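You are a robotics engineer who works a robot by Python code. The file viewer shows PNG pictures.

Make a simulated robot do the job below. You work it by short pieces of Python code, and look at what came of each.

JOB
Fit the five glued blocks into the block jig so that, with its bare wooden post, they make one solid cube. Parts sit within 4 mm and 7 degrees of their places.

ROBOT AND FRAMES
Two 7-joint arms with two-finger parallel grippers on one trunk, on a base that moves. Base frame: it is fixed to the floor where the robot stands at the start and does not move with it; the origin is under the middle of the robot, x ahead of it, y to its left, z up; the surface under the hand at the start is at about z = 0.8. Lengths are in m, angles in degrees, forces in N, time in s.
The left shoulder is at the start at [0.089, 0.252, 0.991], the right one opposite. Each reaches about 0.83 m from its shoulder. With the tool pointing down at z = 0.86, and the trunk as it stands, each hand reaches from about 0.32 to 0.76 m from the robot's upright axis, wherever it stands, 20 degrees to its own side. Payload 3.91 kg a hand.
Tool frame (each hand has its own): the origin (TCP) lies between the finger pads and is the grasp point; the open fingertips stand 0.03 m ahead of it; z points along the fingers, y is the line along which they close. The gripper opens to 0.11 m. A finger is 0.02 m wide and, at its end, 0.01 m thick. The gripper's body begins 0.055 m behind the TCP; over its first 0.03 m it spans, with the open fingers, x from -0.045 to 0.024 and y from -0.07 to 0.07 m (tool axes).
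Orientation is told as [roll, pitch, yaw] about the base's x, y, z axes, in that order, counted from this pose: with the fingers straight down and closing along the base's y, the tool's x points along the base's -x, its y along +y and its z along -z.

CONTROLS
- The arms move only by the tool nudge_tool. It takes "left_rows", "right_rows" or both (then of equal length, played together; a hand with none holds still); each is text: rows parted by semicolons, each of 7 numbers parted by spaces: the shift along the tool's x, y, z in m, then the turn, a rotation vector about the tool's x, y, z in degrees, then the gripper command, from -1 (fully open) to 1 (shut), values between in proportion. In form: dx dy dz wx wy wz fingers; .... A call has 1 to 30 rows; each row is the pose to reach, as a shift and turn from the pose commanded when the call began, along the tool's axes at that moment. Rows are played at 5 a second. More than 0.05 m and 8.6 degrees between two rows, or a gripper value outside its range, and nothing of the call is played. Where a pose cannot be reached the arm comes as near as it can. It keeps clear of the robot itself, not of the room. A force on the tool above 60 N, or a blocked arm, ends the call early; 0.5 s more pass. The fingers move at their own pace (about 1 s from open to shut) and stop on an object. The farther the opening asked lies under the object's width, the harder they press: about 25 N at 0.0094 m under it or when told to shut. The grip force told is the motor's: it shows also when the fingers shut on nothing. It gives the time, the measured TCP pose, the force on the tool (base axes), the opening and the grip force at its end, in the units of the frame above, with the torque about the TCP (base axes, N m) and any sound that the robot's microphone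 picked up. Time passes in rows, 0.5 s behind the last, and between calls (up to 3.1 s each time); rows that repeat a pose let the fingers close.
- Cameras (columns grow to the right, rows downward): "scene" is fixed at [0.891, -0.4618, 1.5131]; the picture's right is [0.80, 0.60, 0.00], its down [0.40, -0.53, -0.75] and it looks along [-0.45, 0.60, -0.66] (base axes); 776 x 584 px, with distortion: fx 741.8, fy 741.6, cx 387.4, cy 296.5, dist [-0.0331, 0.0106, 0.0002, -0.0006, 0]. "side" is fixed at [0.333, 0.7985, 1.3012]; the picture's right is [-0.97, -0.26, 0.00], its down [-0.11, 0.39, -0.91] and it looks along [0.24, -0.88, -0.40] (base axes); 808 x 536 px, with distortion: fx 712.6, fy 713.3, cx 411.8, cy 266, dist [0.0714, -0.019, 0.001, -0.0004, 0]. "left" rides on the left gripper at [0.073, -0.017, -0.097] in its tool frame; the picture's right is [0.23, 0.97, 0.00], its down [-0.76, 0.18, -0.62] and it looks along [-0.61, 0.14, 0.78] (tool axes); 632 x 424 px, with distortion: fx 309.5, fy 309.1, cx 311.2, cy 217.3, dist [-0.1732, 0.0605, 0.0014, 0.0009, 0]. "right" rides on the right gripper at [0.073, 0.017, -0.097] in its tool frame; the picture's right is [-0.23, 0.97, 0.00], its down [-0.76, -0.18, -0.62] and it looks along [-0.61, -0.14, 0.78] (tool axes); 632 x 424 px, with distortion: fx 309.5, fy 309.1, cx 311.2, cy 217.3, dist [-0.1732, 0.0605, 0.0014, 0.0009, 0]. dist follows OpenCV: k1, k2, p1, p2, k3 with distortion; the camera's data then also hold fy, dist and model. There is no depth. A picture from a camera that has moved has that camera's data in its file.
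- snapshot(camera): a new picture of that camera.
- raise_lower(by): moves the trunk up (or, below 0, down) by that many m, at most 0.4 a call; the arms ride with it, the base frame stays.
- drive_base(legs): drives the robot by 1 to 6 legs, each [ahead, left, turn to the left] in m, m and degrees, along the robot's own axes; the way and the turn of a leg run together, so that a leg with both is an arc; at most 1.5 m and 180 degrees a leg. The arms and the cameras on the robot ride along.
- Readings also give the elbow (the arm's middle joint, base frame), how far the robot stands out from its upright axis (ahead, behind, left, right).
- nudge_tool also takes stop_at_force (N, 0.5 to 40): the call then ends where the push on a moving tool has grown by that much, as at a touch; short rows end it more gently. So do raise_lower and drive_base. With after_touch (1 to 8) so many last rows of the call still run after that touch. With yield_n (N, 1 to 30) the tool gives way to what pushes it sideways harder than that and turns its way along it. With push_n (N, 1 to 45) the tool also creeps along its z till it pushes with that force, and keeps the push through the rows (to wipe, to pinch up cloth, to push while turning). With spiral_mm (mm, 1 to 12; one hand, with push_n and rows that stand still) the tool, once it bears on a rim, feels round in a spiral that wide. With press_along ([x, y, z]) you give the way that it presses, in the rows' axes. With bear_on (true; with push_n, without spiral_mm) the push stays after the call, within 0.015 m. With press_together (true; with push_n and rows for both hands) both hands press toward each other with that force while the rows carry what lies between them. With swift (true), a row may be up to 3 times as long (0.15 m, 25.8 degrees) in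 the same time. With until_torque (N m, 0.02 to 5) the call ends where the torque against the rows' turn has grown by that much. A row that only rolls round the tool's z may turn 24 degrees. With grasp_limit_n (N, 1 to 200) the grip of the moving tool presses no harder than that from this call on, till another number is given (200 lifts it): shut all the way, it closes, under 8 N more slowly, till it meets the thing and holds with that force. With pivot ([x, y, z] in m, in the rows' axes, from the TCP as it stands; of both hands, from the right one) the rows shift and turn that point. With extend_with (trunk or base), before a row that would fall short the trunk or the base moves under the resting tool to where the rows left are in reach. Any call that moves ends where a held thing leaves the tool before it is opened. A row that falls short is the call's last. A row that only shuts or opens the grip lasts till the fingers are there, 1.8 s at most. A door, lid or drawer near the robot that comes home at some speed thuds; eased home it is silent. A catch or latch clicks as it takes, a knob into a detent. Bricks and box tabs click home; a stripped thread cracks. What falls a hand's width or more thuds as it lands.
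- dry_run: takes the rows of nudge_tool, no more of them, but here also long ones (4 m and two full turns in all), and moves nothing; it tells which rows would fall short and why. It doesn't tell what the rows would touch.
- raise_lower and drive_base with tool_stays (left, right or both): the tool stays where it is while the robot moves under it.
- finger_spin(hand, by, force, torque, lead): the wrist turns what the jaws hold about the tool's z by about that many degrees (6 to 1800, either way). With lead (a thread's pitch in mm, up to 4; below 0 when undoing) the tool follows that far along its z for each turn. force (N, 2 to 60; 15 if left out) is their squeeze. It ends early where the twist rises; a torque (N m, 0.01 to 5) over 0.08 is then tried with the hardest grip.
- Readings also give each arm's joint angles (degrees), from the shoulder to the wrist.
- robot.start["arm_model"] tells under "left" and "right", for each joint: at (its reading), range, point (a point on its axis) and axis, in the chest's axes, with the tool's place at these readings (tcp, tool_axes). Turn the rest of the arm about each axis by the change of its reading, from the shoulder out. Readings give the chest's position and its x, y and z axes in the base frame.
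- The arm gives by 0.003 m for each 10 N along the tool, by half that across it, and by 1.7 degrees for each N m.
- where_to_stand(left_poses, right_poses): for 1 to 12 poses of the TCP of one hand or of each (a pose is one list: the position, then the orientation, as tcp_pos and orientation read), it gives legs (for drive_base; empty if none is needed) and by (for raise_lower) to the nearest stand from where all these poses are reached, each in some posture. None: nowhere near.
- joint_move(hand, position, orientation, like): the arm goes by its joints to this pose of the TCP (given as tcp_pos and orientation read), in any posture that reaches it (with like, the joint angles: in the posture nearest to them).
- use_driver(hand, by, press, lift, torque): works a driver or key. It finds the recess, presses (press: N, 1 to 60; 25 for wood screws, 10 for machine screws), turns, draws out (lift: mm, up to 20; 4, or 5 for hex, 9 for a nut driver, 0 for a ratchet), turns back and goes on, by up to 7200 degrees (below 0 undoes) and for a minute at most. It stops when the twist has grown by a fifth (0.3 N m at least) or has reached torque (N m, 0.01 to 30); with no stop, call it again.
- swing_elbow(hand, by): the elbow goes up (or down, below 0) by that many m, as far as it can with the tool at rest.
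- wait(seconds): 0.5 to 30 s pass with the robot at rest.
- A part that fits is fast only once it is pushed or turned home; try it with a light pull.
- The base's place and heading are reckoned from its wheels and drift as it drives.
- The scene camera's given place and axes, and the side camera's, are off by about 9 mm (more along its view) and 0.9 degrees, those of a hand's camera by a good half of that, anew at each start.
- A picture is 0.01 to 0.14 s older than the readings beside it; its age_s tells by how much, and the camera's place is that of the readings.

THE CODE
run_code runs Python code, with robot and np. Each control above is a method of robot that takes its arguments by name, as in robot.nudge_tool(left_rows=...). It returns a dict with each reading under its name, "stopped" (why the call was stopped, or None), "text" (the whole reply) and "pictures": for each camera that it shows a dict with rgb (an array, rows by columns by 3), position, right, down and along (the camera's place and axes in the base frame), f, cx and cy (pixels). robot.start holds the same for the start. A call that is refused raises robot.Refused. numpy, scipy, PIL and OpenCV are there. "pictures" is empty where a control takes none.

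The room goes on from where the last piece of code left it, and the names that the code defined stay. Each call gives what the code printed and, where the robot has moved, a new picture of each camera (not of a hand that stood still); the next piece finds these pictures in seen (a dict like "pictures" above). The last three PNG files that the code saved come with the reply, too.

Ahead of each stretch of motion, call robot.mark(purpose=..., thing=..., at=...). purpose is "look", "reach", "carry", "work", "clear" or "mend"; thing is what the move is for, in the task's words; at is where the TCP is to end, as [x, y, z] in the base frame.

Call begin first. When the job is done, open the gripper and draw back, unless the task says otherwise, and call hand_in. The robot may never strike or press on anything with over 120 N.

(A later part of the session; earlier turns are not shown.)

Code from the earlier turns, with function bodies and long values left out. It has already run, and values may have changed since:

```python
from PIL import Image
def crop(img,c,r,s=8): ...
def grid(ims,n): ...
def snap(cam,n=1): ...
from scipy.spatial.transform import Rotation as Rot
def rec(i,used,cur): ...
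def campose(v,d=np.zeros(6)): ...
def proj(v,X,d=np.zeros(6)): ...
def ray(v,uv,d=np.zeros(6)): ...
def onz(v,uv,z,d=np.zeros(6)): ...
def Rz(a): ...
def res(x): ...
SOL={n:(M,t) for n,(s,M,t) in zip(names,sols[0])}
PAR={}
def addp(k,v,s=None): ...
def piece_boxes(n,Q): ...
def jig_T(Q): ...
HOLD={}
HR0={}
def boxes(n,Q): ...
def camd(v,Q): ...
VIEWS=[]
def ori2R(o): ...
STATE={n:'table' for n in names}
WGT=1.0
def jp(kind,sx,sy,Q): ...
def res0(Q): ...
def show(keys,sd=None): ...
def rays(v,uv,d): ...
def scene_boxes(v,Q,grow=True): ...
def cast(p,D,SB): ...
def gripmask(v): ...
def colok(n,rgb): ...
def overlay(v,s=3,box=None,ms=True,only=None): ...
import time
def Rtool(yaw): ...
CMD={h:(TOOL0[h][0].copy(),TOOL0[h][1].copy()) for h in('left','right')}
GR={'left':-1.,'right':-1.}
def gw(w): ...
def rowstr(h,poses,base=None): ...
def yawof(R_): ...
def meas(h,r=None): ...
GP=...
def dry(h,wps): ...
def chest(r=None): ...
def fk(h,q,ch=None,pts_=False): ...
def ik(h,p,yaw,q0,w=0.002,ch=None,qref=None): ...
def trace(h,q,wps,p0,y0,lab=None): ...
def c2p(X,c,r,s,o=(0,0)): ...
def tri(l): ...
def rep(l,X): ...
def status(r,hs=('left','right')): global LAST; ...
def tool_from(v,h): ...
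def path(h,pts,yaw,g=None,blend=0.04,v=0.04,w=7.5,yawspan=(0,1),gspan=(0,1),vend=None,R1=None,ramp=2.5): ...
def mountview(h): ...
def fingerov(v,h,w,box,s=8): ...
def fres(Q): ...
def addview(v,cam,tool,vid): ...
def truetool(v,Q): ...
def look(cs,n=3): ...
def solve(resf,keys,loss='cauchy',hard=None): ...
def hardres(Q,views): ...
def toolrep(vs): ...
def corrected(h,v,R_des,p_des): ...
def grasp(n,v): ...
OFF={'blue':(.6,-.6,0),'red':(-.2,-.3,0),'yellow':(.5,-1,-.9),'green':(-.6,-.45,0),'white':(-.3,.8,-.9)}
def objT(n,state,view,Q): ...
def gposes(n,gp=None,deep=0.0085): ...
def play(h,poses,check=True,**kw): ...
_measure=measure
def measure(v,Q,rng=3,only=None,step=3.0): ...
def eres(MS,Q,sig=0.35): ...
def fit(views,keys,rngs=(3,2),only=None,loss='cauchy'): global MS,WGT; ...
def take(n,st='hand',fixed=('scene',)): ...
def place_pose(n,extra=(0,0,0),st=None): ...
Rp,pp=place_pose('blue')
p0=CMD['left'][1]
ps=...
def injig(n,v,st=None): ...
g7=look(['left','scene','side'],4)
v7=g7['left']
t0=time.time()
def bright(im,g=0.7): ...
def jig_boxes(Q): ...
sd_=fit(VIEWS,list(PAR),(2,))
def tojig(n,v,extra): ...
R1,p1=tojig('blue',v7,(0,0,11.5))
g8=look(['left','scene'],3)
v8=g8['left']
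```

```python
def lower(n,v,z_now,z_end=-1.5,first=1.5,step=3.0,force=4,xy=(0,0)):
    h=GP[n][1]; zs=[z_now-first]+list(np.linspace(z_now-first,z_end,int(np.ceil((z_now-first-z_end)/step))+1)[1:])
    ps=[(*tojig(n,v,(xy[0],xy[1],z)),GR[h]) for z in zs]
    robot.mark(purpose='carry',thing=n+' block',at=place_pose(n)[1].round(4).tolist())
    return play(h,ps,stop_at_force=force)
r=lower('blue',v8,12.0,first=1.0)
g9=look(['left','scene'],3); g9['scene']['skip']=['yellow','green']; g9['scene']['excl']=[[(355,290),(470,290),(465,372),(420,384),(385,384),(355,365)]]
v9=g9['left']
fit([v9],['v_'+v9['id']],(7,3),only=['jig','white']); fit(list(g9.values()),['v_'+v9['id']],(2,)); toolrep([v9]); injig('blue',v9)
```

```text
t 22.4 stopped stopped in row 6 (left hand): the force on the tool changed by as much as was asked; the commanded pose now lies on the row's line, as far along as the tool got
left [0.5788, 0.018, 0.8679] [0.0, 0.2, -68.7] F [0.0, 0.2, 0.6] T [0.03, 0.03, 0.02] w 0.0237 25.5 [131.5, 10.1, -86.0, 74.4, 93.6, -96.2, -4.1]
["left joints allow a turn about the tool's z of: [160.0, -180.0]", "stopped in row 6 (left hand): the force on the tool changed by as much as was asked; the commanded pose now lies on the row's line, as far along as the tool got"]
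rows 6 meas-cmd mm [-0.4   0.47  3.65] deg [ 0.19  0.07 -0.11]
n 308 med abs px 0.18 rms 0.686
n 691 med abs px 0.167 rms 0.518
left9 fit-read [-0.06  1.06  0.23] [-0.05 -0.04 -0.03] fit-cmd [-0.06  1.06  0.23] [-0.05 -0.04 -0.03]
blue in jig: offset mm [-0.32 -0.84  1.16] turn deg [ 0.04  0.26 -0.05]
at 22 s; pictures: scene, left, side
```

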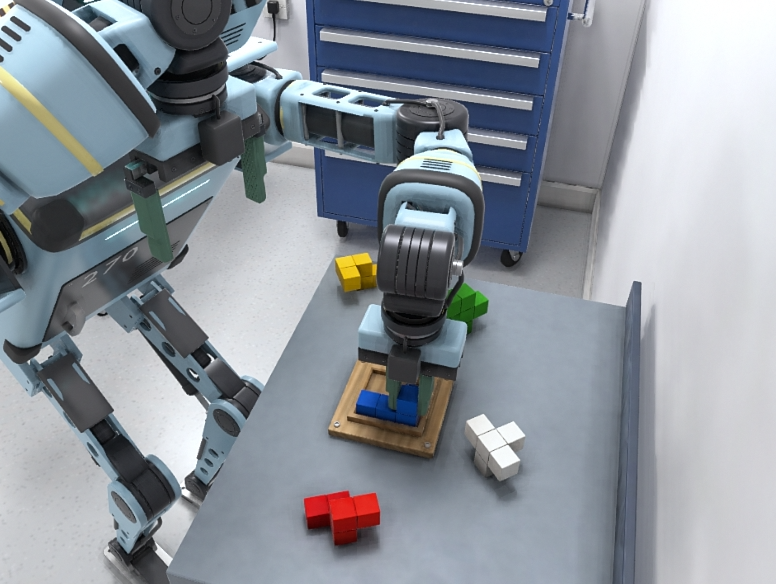

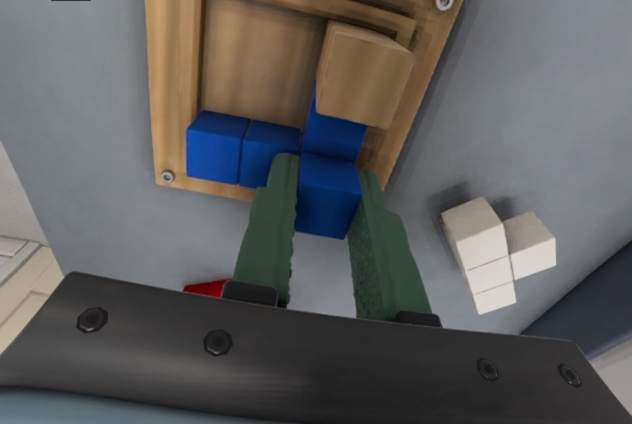

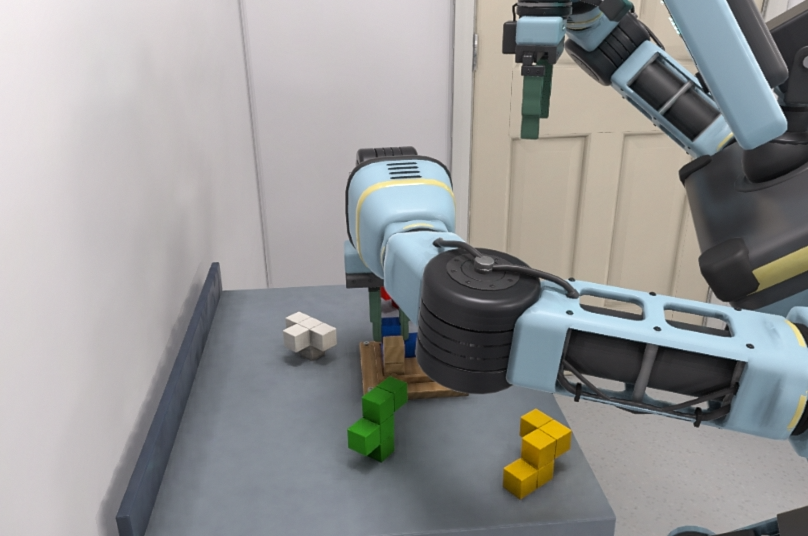

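```python
CMD['left']=(tojig('blue',v8,(0,0,0))[0],np.r_[tojig('blue',v8,(0,0,0))[1][:2],0.8675])
def play(h,poses,check=True,**kw):
    s=rowstr(h,poses); start=CMD[h]
    if check:
        t=robot.dry_run(**{h+'_rows':s})['text']
        if 'every row is in reach' not in t: print('NOT PLAYED',t); return None
    r=robot.nudge_tool(**{h+'_rows':s},**kw)
    CMD[h]=(poses[-1][0],poses[-1][1].copy()); GR[h]=poses[-1][2]
    status(r,[h]); Rm,pm=meas(h)
    print('rows',len(poses),'meas-cmd mm',((pm-CMD[h][1])*1000).round(2),'deg',Rot.from_matrix(Rm@CMD[h][0].T).as_rotvec(degrees=True).round(2))
    if r['stopped']:
        if "row's line" in r['stopped']:
            PP=[start[1]]+[p[1] for p in poses]; D=np.concatenate([np.linspace(PP[i],PP[i+1],50) for i in range(len(poses))]); k=np.linalg.norm(D-pm,axis=1).argmin()
            CMD[h]=(poses[k//50][0],D[k])
        else: CMD[h]=(Rm,pm)
    return r
def released(n,d):
    STATE[n]='jig'; addp(n+'_jig',[d[0]/1000,d[1]/1000,d[2]/1000,0,0,0],[0.001,0.001,0.001,0.004,0.004,0.02])
R0,p0=CMD['left']; Rj,pj=jig_T(PAR); ps0=p0+Rj@[0.0005,0,0]
a,b=gposes('yellow'); pre=a[0]+[0,0,0.042]; print(a)
robot.mark(purpose='clear',thing='blue block',at=pre.round(4).tolist())
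save=CMD['left'],GR['left']; CMD['left']=(R0,ps0); GR['left']=gw(0.046)
ps=[(R0,ps0,1.0),(R0,ps0,gw(0.046))]+path('left',[[ps0[0],ps0[1],0.94],[pre[0],pre[1],0.94],pre],a[1],blend=(0.04,0.035),yawspan=(0.15,0.85),v=0.035,ramp=3)
CMD['left'],GR['left']=save
r=play('left',ps)
released('blue',(0,-.8,1.0))
```

```text
(array([0.36923851, 0.198478  , 0.85684052]), np.float64(-125.38865231166498))
t 26.3 stopped None
left [0.3702, 0.1995, 0.9015] [-0.1, 0.0, -125.7] F [-0.2, 0.2, 0.0] T [0.01, 0.0, 0.01] w 0.0458 0.0 [133.6, 52.0, -75.5, 134.7, 107.5, -101.0, -40.8]
["left joints allow a turn about the tool's z of: [130.0, -220.0]"]
rows 17 meas-cmd mm [0.96 1.02 2.66] deg [ 0.06  0.08 -0.31]
at 26 s; pictures: scene, left, side
```

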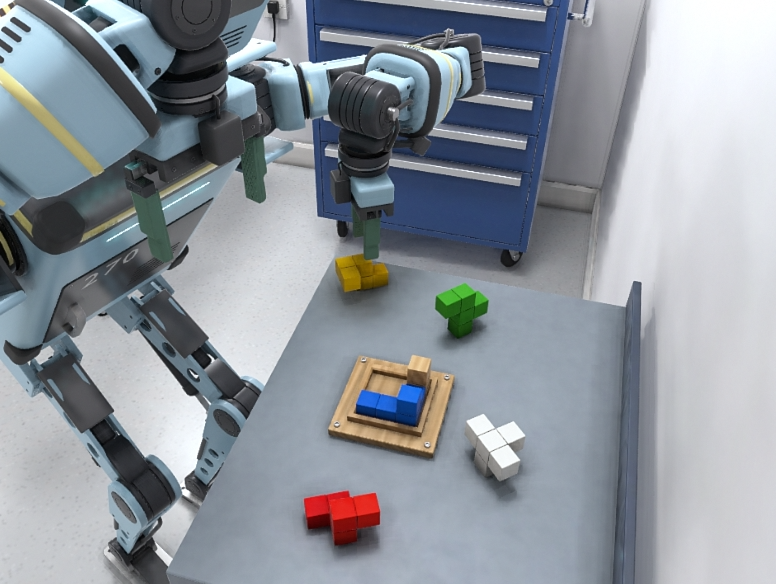

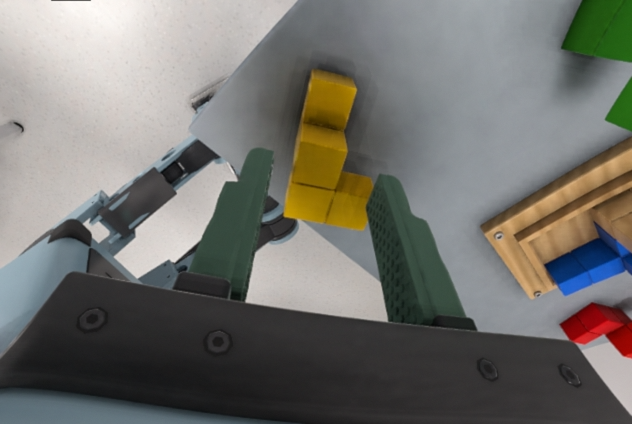

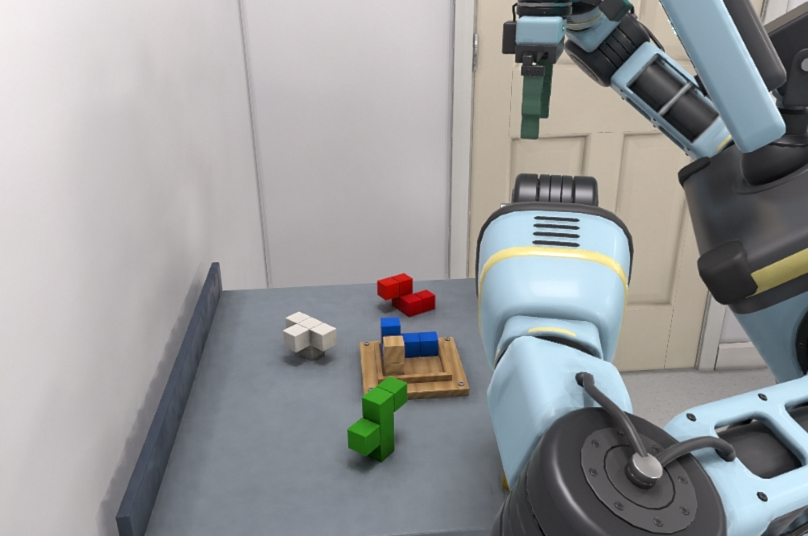

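```python
g10=look(['left','right','scene','side'],3); g10['side']['skip']=['yellow']; g10['scene']['skip']=['yellow']
vl,vr=g10['left'],g10['right']
fit([vl,vr],['v_'+vl['id'],'v_'+vr['id']],(7,3))
sd=fit(list(g10.values()),['blue_jig','v_'+vl['id'],'v_'+vr['id']],(3,2)); show(['blue_jig'],sd); toolrep([vl,vr])
a,b=gposes('red'); pre=a[0]+[0,0,0.042]; print(a)
ps=path('right',[pre+[-0.01,0,0.06],pre],a[1],gw(0.072),blend=0.06,yawspan=(0,.8),gspan=(0.1,.7),v=0.04,ramp=3.5)
robot.mark(purpose='reach',thing='red block',at=a[0].round(4).tolist())
r=play('right',ps)
```

```text
n 723 med abs px 0.249 rms 0.556
n 1439 med abs px 0.185 rms 0.41
blue_jig [-0.36, -0.86, 0.9, -0.05, -0.04, 0.03] +-[0.17, 0.24, 0.15, 0.2, 0.18, 0.31]
left10 fit-read [0.64 1.66 0.28] [-0.02 -0.23  0.14] fit-cmd [1.6  2.68 2.94] [ 0.04 -0.15 -0.18]
right10 fit-read [ 0.25  0.78 -0.44] [-0.09  0.05 -0.05] fit-cmd [0.35 0.98 1.96] [ 0.11 -0.25  0.05]
(array([ 0.61865507, -0.13344382,  0.85684052]), np.float64(-40.58289589907692))
t 29.1 stopped None
right [0.6203, -0.1318, 0.8998] [0.2, 0.0, -40.3] F [0.7, 0.6, -0.1] T [0.04, 0.03, 0.02] w 0.0719 0.1 [138.2, 22.1, -92.1, 72.5, -80.1, 95.4, -89.0]
["right joints allow a turn about the tool's z of: [280.0, -80.0]"]
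rows 12 meas-cmd mm [1.64 1.64 0.96] deg [ 0.15 -0.13  0.28]
at 29 s; pictures: scene, right, side
```

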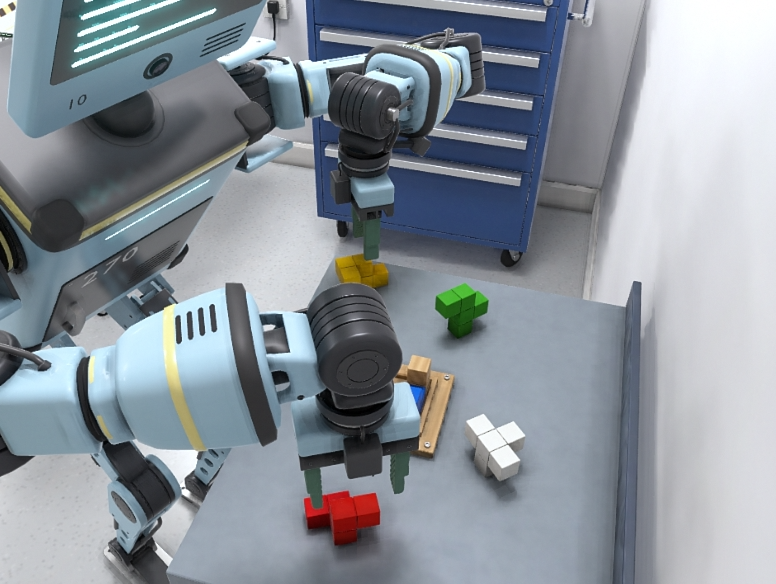

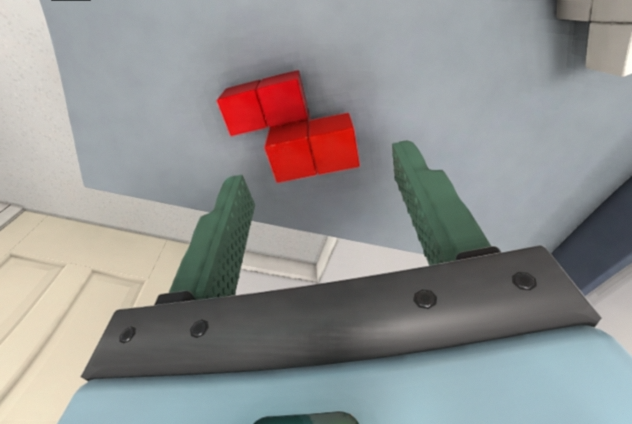

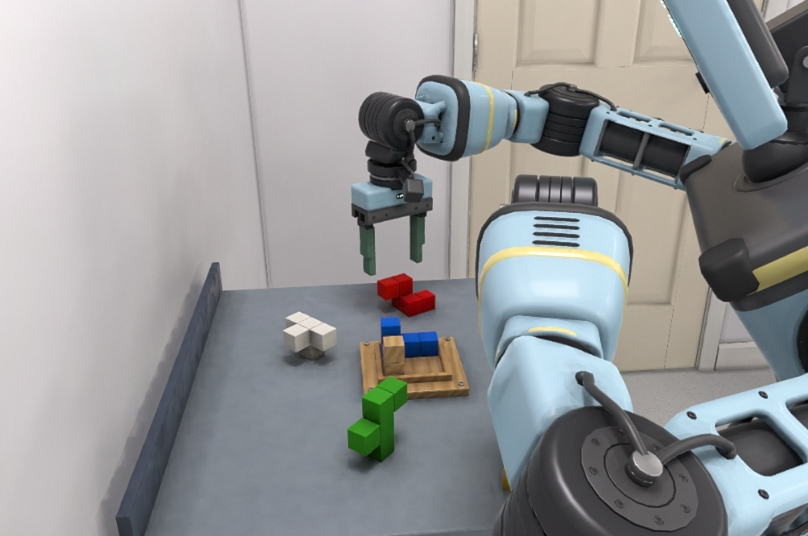

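```python
v11=look(['right'])['right']
fit([v11],['v_'+v11['id']],(7,3))
t0=time.time()
sd_=fit(VIEWS,list(PAR),(2,)); show([k for k in PAR if not k.startswith('v_')],sd_); toolrep(VIEWS); print(time.time()-t0)
Image.fromarray(overlay(v11,5,(190,40,440,240))).save('a.png')
def grasp(n,v,deep=0.0085):
    h=GP[n][1]; a,b=gposes(n,deep=deep); R1,p1=corrected(h,v,Rtool(a[1]),a[0]); print('correction',((p1-CMD[h][1])*1000).round(1),round(yawof(R1)-yawof(CMD[h][0]),2))
    R1=Rz(np.radians(yawof(R1)-yawof(CMD[h][0])))@CMD[h][0]
    ps=path(h,[[p1[0],p1[1],p1[2]+0.026],p1],None,R1=R1,v=0.012,blend=0.008,yawspan=(0,.45))
    ps+=[(R1,p1,GR[h]),(R1,p1,1.0)]
    robot.mark(purpose='reach',thing=n+' block',at=p1.round(4).tolist())
    return play(h,ps)
a,b=gposes('red'); e_=truetool(v11,PAR)[1]-a[0]; print(e_)
if np.linalg.norm(e_[:2])<0.006: r=grasp('red',v11,0.0075)
```

```text
n 207 med abs px 0.169 rms 0.695
n 7653 med abs px 0.16 rms 0.425
dim [24.99, 0.93] +-[0.03, 0.03]
tz [799.4] +-[0.76]
jig [546.4, 32.45, 21.63] +-[0.24, 0.21, 0.06]
jd [64.77, 10.92, 38.11, 45.63, 8.76, 56.0, 2.0] +-[0.06, 0.08, 0.08, 0.09, 0.13, 10.0, 10.0]
yellow [366.92, 195.6, 54.51] +-[0.24, 0.26, 0.12]
green [536.64, 200.54, 70.71] +-[0.23, 0.19, 0.13]
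blue [722.81, 232.56, -7.17] +-[0.32, 0.23, 0.11]
white [687.91, 27.31, 64.2] +-[0.3, 0.23, 0.07]
red [610.2, -143.51, 49.32] +-[0.33, 0.31, 0.09]
cam_scene [2.23, 3.74, -9.86, 0.35, 0.59, -0.7] +-[0.85, 0.86, 0.88, 0.04, 0.05, 0.04]
cam_side [0.57, -0.63, -5.26, -0.03, -0.28, 0.13] +-[0.78, 0.79, 0.72, 0.03, 0.05, 0.03]
cam_left [-4.09, -3.99, 7.7, -0.17, -0.35, -0.34] +-[0.15, 0.42, 0.62, 0.04, 0.05, 0.05]
cam_right [-3.84, -0.69, -5.41, -0.4, 0.1, 0.01] +-[0.26, 0.47, 0.66, 0.08, 0.07, 0.06]
fing [9.3, 55.55, 29.86, 0.0] +-[0.1, 0.17, 0.63, 1.0]
blue_hand [-0.99, 0.28, 57.93, 0.33, 0.05, 0.1] +-[0.27, 0.14, 0.75, 0.15, 0.18, 0.12]
blue_table2 [625.11, 206.96, -8.22] +-[0.27, 0.23, 0.13]
blue_hand2 [-0.9, 0.0, 56.34, -0.17, -0.1, 0.36] +-[0.25, 0.13, 0.73, 0.13, 0.13, 0.1]
post [1.29, 0.18, 0.08, -0.21] +-[0.16, 0.03, 0.05, 0.08]
blue_jig [-0.3, -0.79, 0.9, -0.05, -0.04, 0.05] +-[0.17, 0.25, 0.16, 0.2, 0.18, 0.31]
left0 fit-read [-0.37  0.07  0.17] [-0.03 -0.15 -0.01]
right0 fit-read [0.41 0.28 0.26] [ 0.04 -0.14 -0.02]
left1 fit-read [ 0.27 -0.16  0.26] [ 0.    0.12 -0.03]
left2 fit-read [ 0.41  0.65 -1.3 ] [ 0.01  0.03 -0.06] fit-cmd [0.84 1.29 0.89] [-0.19  0.05  0.08]
left3 fit-read [ 0.68  0.4  -0.52] [ 0.02 -0.02  0.05] fit-cmd [-0.63  0.25  0.28] [-0.18 -0.    0.28]
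left5 fit-read [-0.04  0.15  0.2 ] [ 0.09  0.11 -0.03] fit-cmd [-0.04  0.15  0.2 ] [ 0.09  0.11 -0.03]
left6 fit-read [-1.49  0.28 -0.17] [ 0.01  0.07 -0.16] fit-cmd [-1.06 -0.18 -1.02] [ 0.31  0.02 -0.27]
left7 fit-read [ 0.15 -0.96 -0.13] [-0.04  0.04 -0.05] fit-cmd [-0.46  0.68  0.47] [ 0.15  0.12 -0.03]
left8 fit-read [ 0.45  0.86 -0.08] [-0.03 -0.01 -0.04] fit-cmd [-0.14  1.37  0.97] [ 0.15  0.06 -0.09]
left9 fit-read [-0.17  0.29 -0.02] [-0.06 -0.01 -0.03] fit-cmd [-0.17  0.29 -0.02] [-0.06 -0.01 -0.03]
left10 fit-read [0.07 0.93 0.08] [-0.06 -0.15  0.09] fit-cmd [1.03 1.95 2.74] [-0.   -0.06 -0.22]
right10 fit-read [ 0.33  0.57 -0.41] [-0.1   0.03 -0.06] fit-cmd [0.43 0.77 1.99] [ 0.1  -0.27  0.04]
right11 fit-read [-0.6   0.56  1.37] [0.02 0.08 0.09] fit-cmd [1.05 2.2  2.33] [ 0.17 -0.05  0.37]
33.08756375312805
[0.00135395 0.00279105 0.04421514]
correction [ -1.4  -2.8 -45.2] -0.47
t 31.8 stopped None
right [0.6191, -0.1347, 0.8539] [0.1, 0.0, -40.7] F [0.3, 0.5, -0.5] T [0.0, -0.01, -0.02] w 0.049 24.8 [134.0, 23.4, -94.2, 74.9, -82.6, 90.8, -87.9]
["right joints allow a turn about the tool's z of: [260.0, -80.0]"]
rows 9 meas-cmd mm [1.8  1.53 0.27] deg [ 0.08 -0.07  0.35]
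at 32 s; pictures: scene, right, side, a.png
```

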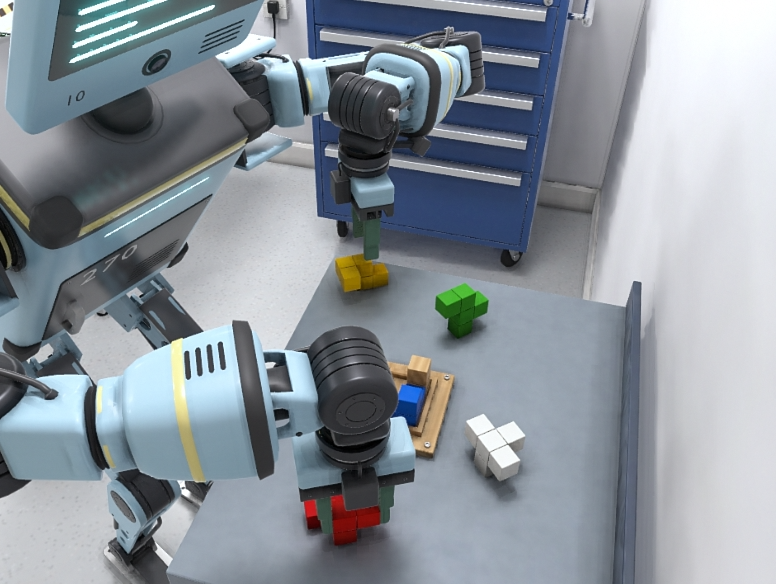

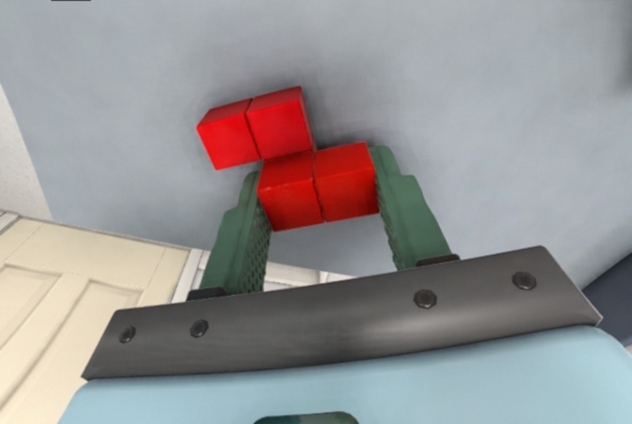

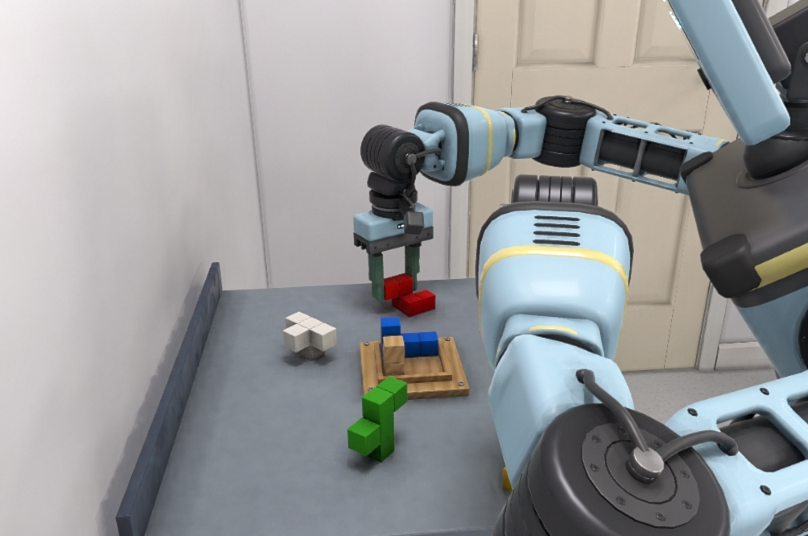

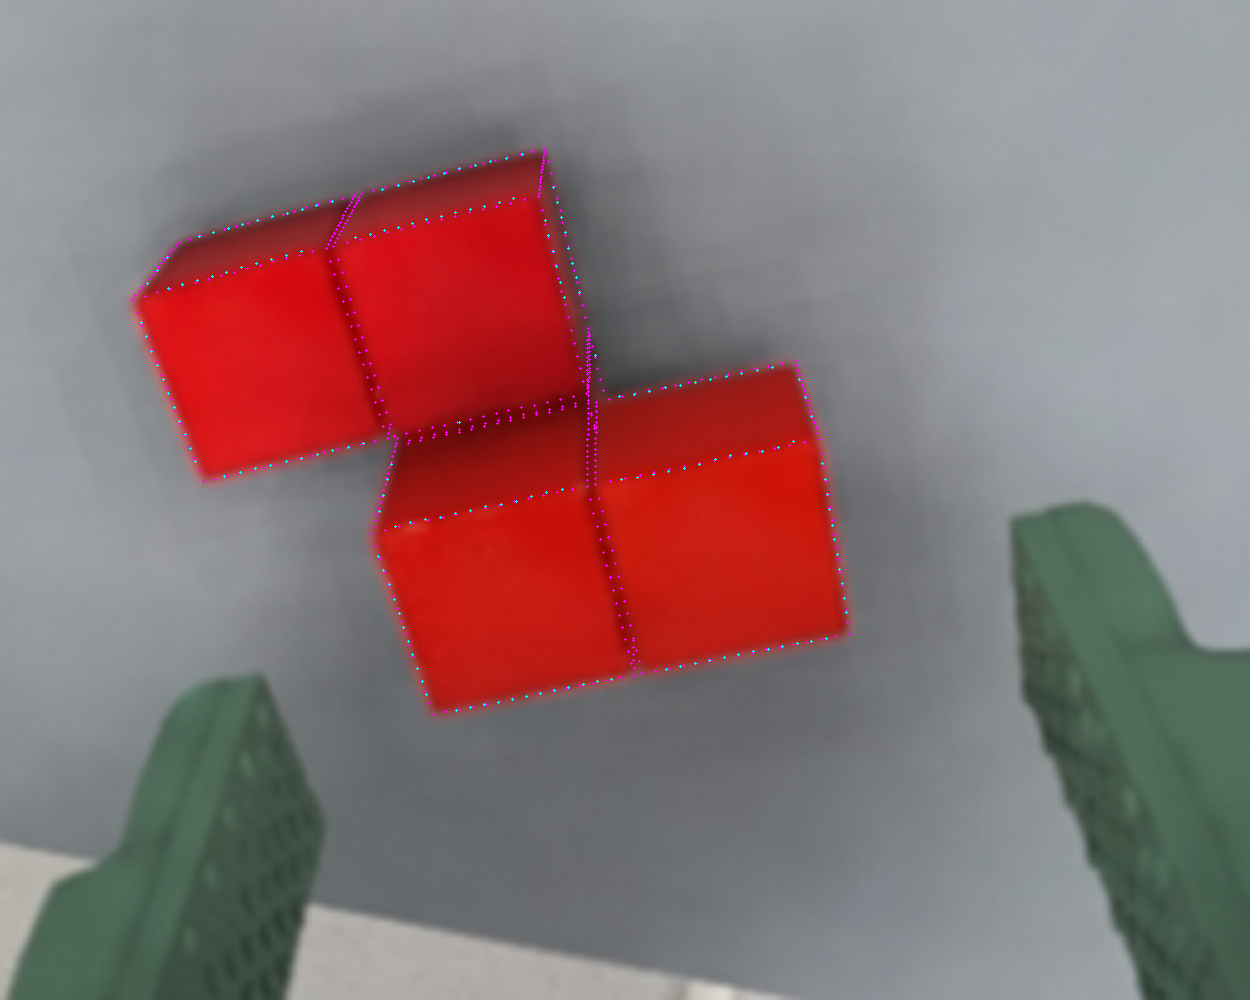

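```python
v12=take('red','hand',fixed=('side',))
OFF['red']=(-.35,-.6,0.9)
def carry(n,extra,zc,v,yawspan=(0.2,0.8),vv=0.024,blend=(0.04,0.025)):
    h=GP[n][1]; Rp,pp=place_pose(n); R1,p1=tojig(n,v,extra); p0=CMD[h][1]
    Rt,pt=truetool(v,PAR); p1=p1-0.3*(p0-pt)*[1,1,0]
    R1=Rz(np.radians(yawof(R1)-yawof(CMD[h][0])))@CMD[h][0]
    ps=path(h,[[p0[0],p0[1],zc],[p1[0],p1[1],zc],p1],None,R1=R1,blend=blend,yawspan=yawspan,v=vv,ramp=4)
    return ps,pp
ps,pp=carry('red',(-4,0,31),0.94,v12)
print(np.array([[*p_,yawof(R_)] for R_,p_,_ in ps]).round(3).tolist())
robot.mark(purpose='carry',thing='red block',at=pp.round(4).tolist())
r=play('right',ps)
```

```text
n 231 med abs px 0.151 rms 0.308
red_hand [1.05, -12.54, 55.51, -0.24, 0.06, -0.03] +-[0.12, 0.13, 0.15, 0.2, 0.17, 0.14]
right12 fit-read [ 0.21 -0.51  0.5 ] [ 0.02  0.04 -0.04] fit-cmd [2.01 1.03 0.78] [ 0.1  -0.02  0.31]
moved by grasp [ 0.15 -0.42 -0.53] [-0.11 -0.16 -0.09]
[[0.617, -0.136, 0.857, -41.05], [0.617, -0.136, 0.866, -41.05], [0.617, -0.136, 0.88, -41.05], [0.617, -0.136, 0.901, -41.05], [0.615, -0.131, 0.924, -42.647], [0.609, -0.114, 0.938, -46.124], [0.6, -0.091, 0.94, -50.31], [0.592, -0.069, 0.94, -54.851], [0.583, -0.047, 0.94, -59.392], [0.575, -0.025, 0.94, -63.578], [0.567, -0.002, 0.94, -67.055], [0.558, 0.02, 0.938, -68.652], [0.553, 0.032, 0.924, -68.652], [0.553, 0.033, 0.909, -68.652], [0.553, 0.033, 0.9, -68.652], [0.553, 0.033, 0.897, -68.652]]
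t 35.3 stopped None
right [0.5532, 0.0345, 0.8999] [0.3, 0.0, -68.4] F [0.2, -0.4, 0.2] T [0.0, -0.02, 0.04] w 0.049 24.9 [139.5, 3.3, -92.6, 72.1, -76.9, 92.1, -42.8]
["right joints allow a turn about the tool's z of: [230.0, -130.0]"]
rows 16 meas-cmd mm [0.04 1.36 2.92] deg [ 0.11 -0.28  0.25]
at 35 s; pictures: scene, right, side
```

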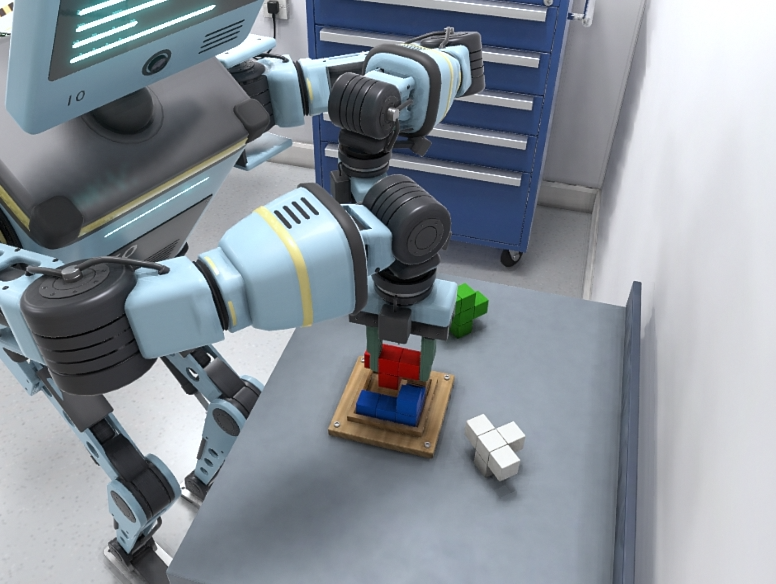

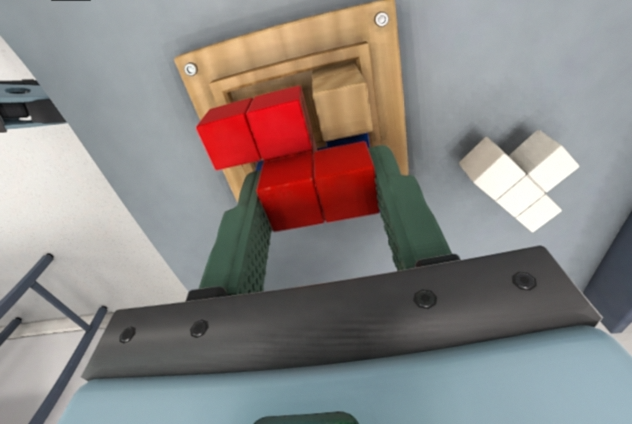

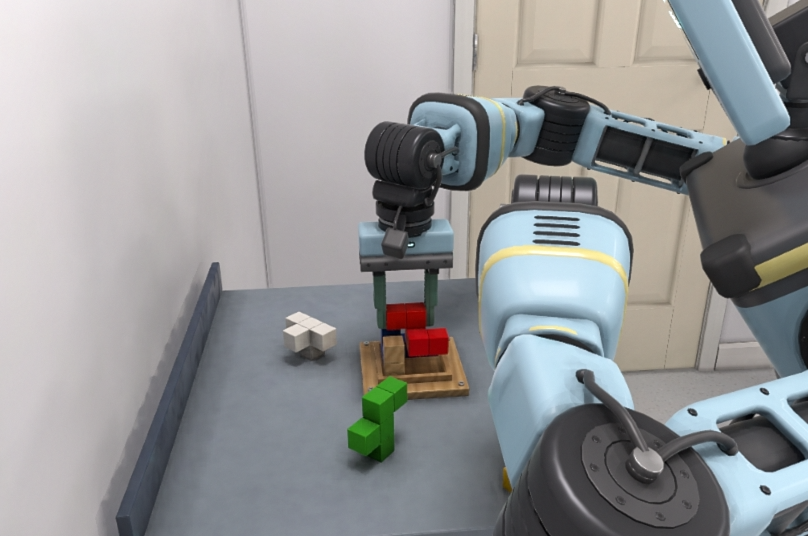

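```python
g13=look(['right','scene','side'],3); g13['scene']['skip']=['yellow','green']; g13['scene']['excl']=[[(345,290),(460,290),(450,342),(345,345)]]; g13['side']['skip']=['yellow']
v13=g13['right']
fit([v13],['v_'+v13['id']],(7,3),only=['jig','white']); injig('red',v13)
sd_=fit(VIEWS,list(PAR),(2,)); show(['dim','jig','jd','post','cam_right','blue_jig','red_hand'],sd_); toolrep([v11,v12,v13]); injig('red',v13)
Image.fromarray(bright(overlay(v13,5,(165,0,425,245)),.8)).save('a.png')
Image.fromarray(bright(np.hstack([overlay(g13['scene'],7,(322,335,462,460)),overlay(g13['side'],7,(345,285,475,410))]),.8)).save('b.png')
```

```text
n 209 med abs px 0.219 rms 0.6
red in jig: offset mm [-4.8   0.74 33.97] turn deg [-0.07 -0.12 -0.12]
n 8798 med abs px 0.162 rms 0.429
dim [24.99, 0.92] +-[0.03, 0.03]
jig [546.27, 32.48, 21.63] +-[0.21, 0.2, 0.05]
jd [64.77, 10.88, 38.1, 45.62, 8.81, 56.0, 2.0] +-[0.06, 0.08, 0.08, 0.09, 0.13, 10.0, 10.0]
post [1.33, 0.16, 0.06, -0.18] +-[0.15, 0.03, 0.05, 0.07]
cam_right [-3.61, -0.51, -5.55, -0.34, 0.03, 0.0] +-[0.22, 0.45, 0.62, 0.07, 0.06, 0.05]
blue_jig [-0.32, -0.83, 0.92, -0.06, -0.03, -0.01] +-[0.15, 0.23, 0.15, 0.2, 0.17, 0.29]
red_hand [1.29, -12.25, 55.13, -0.24, -0.1, 0.15] +-[0.27, 0.15, 0.71, 0.15, 0.13, 0.11]
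right11 fit-read [-0.69  0.52  1.34] [0.02 0.07 0.11] fit-cmd [0.95 2.16 2.3 ] [ 0.17 -0.06  0.39]
right12 fit-read [ 0.12 -0.48  0.39] [ 0.03  0.05 -0.04] fit-cmd [1.92 1.06 0.67] [ 0.1  -0.02  0.31]
right13 fit-read [ 0.15  0.27 -0.06] [ 0.12  0.11 -0.05] fit-cmd [0.19 1.63 2.86] [ 0.23 -0.17  0.2 ]
red in jig: offset mm [-4.6   0.97 34.28] turn deg [-0.09 -0.34  0.07]
at 35 s; pictures: a.png, b.png
```

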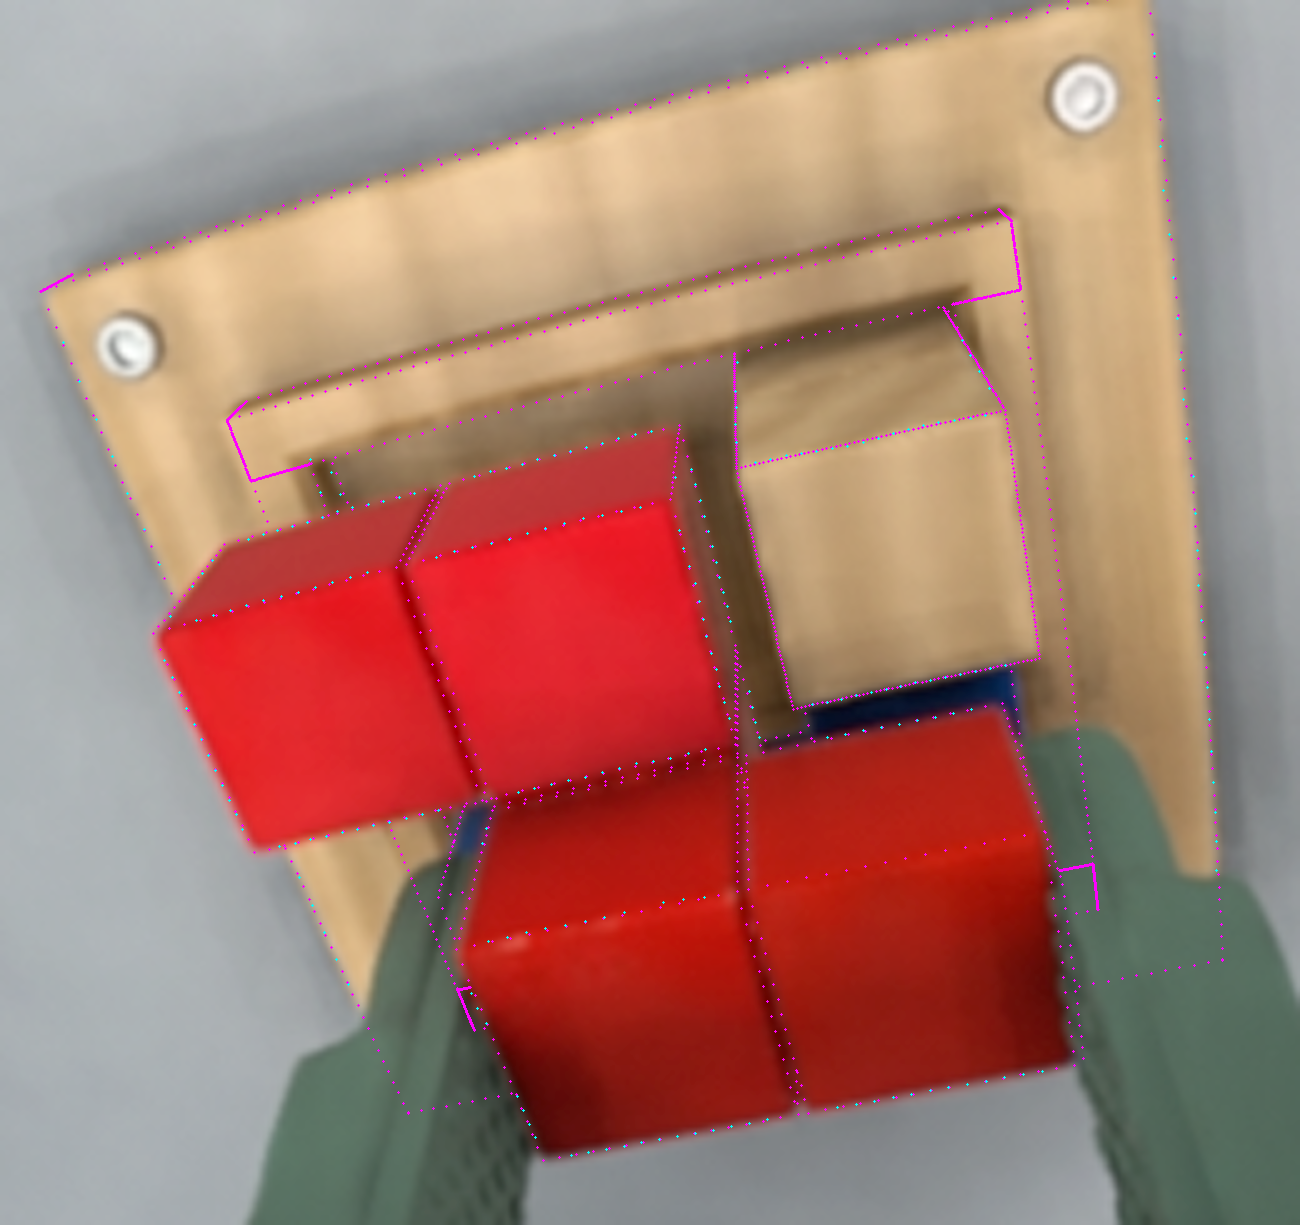

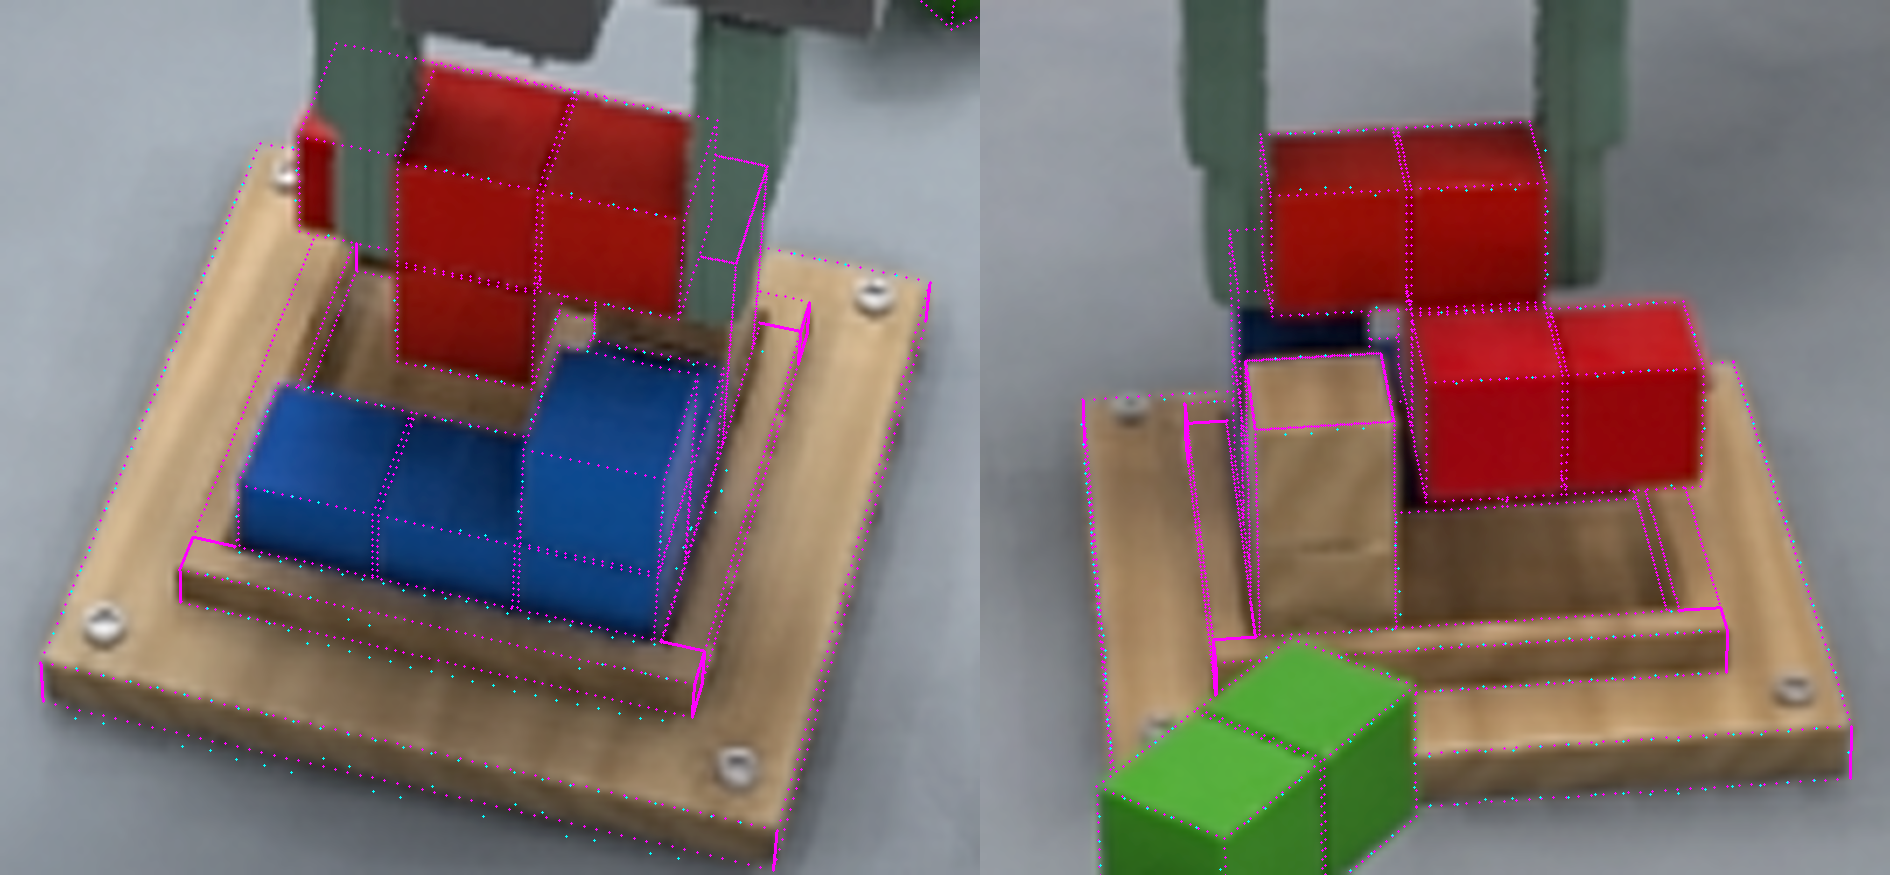

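```python
def align(n,v,extra,vv=0.004):
    h=GP[n][1]; R1,p1=tojig(n,v,extra); print('step mm',((p1-CMD[h][1])*1000).round(2))
    robot.mark(purpose='carry',thing=n+' block',at=place_pose(n)[1].round(4).tolist())
    return play(h,path(h,[p1],None,R1=R1,v=vv))
def relook(n,like,n_=3):
    h=GP[n][1]; g=look(list(like),n_)
    for c in like:
        for k in('skip','excl'):
            if k in like[c]: g[c][k]=like[c][k]
    v=g[h]; oth=[k for k in STATE if k!=n]
    fit([v],['v_'+v['id']],(7,3),only=oth); fit(list(g.values()),['v_'+v['id']],(2,)); toolrep([v]); d=injig(n,v)
    return g,v,d[0]
r=align('red',v13,(-0.6,0.2,26.3))
g14,v14,d14=relook('red',g13)
```

```text
step mm [ 3.9   0.06 -7.08]
t 36.5 stopped None
right [0.5573, 0.0346, 0.8917] [0.4, 0.1, -68.3] F [-0.6, 1.2, 0.0] T [-0.01, 0.01, 0.01] w 0.049 24.4 [138.6, 3.1, -93.1, 71.3, -77.5, 91.5, -43.6]
["right joints allow a turn about the tool's z of: [230.0, -130.0]"]
rows 5 meas-cmd mm [0.24 1.4  1.8 ] deg [ 0.24 -0.34  0.42]
n 288 med abs px 0.138 rms 0.353
n 953 med abs px 0.17 rms 0.468
right14 fit-read [ 0.65 -0.3  -0.09] [ 0.01  0.15 -0.17] fit-cmd [0.9  1.09 1.72] [ 0.25 -0.19  0.25]
red in jig: offset mm [-0.47 -1.15 26.05] turn deg [-0.08 -0.36  0.05]
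at 37 s; pictures: scene, right, side
```

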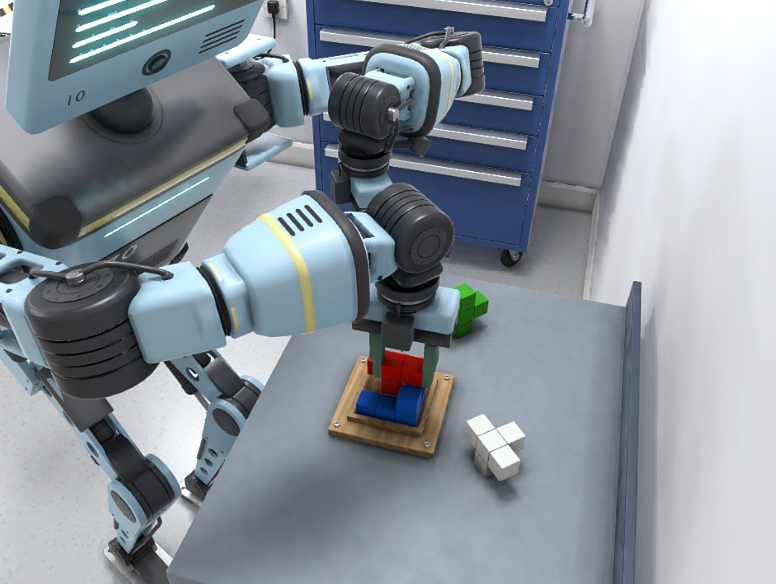

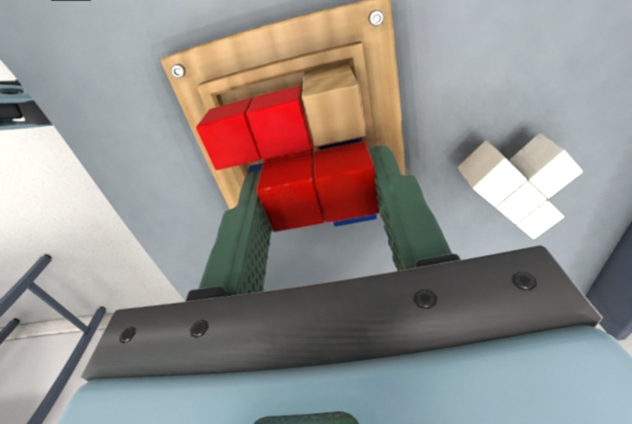

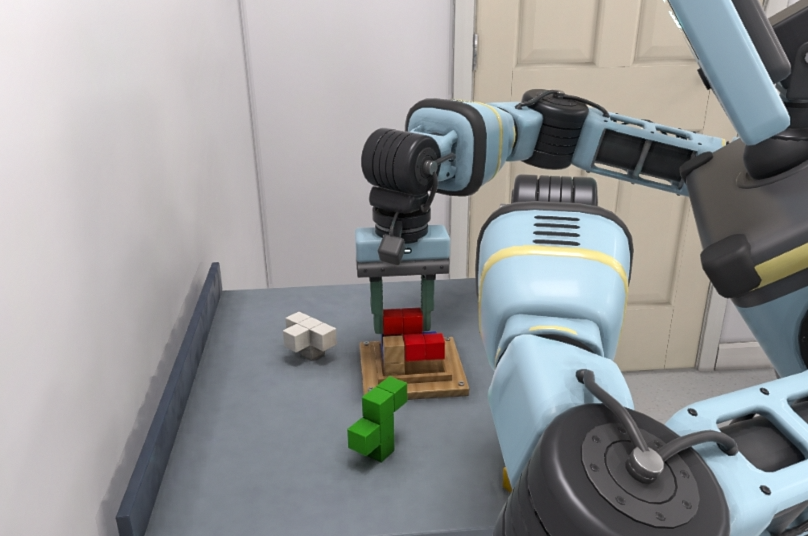

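```python
r=lower('red',v14,25.15,z_end=-2.0,first=0.3,step=3.2,xy=(-0.1,-0.2))
g14['scene']['excl']=[[(345,290),(460,290),(450,362),(345,362)]]
g15,v15,d15=relook('red',g14)
```

```text
t 37.6 stopped stopped in row 3 (right hand): the force on the tool changed by as much as was asked; the commanded pose now lies on the row's line, as far along as the tool got
right [0.5574, 0.0351, 0.8912] [0.4, 0.1, -68.9] F [0.3, 0.4, -0.9] T [-0.04, -0.02, 0.0] w 0.049 24.8 [138.6, 3.0, -93.1, 71.2, -77.5, 91.5, -43.1]
["right joints allow a turn about the tool's z of: [220.0, -130.0]", "stopped in row 3 (right hand): the force on the tool changed by as much as was asked; the commanded pose now lies on the row's line, as far along as the tool got"]
rows 10 meas-cmd mm [ 0.45  1.57 28.45] deg [ 0.24 -0.34 -0.13]
n 271 med abs px 0.168 rms 0.399
n 912 med abs px 0.174 rms 0.471
right15 fit-read [ 0.65 -0.42 -0.22] [-0.05  0.18 -0.07] fit-cmd [1.09 1.19 1.35] [ 0.19 -0.16 -0.19]
red in jig: offset mm [-0.27 -0.77 25.43] turn deg [-0.13 -0.32 -0.45]
at 38 s; pictures: scene, side
```

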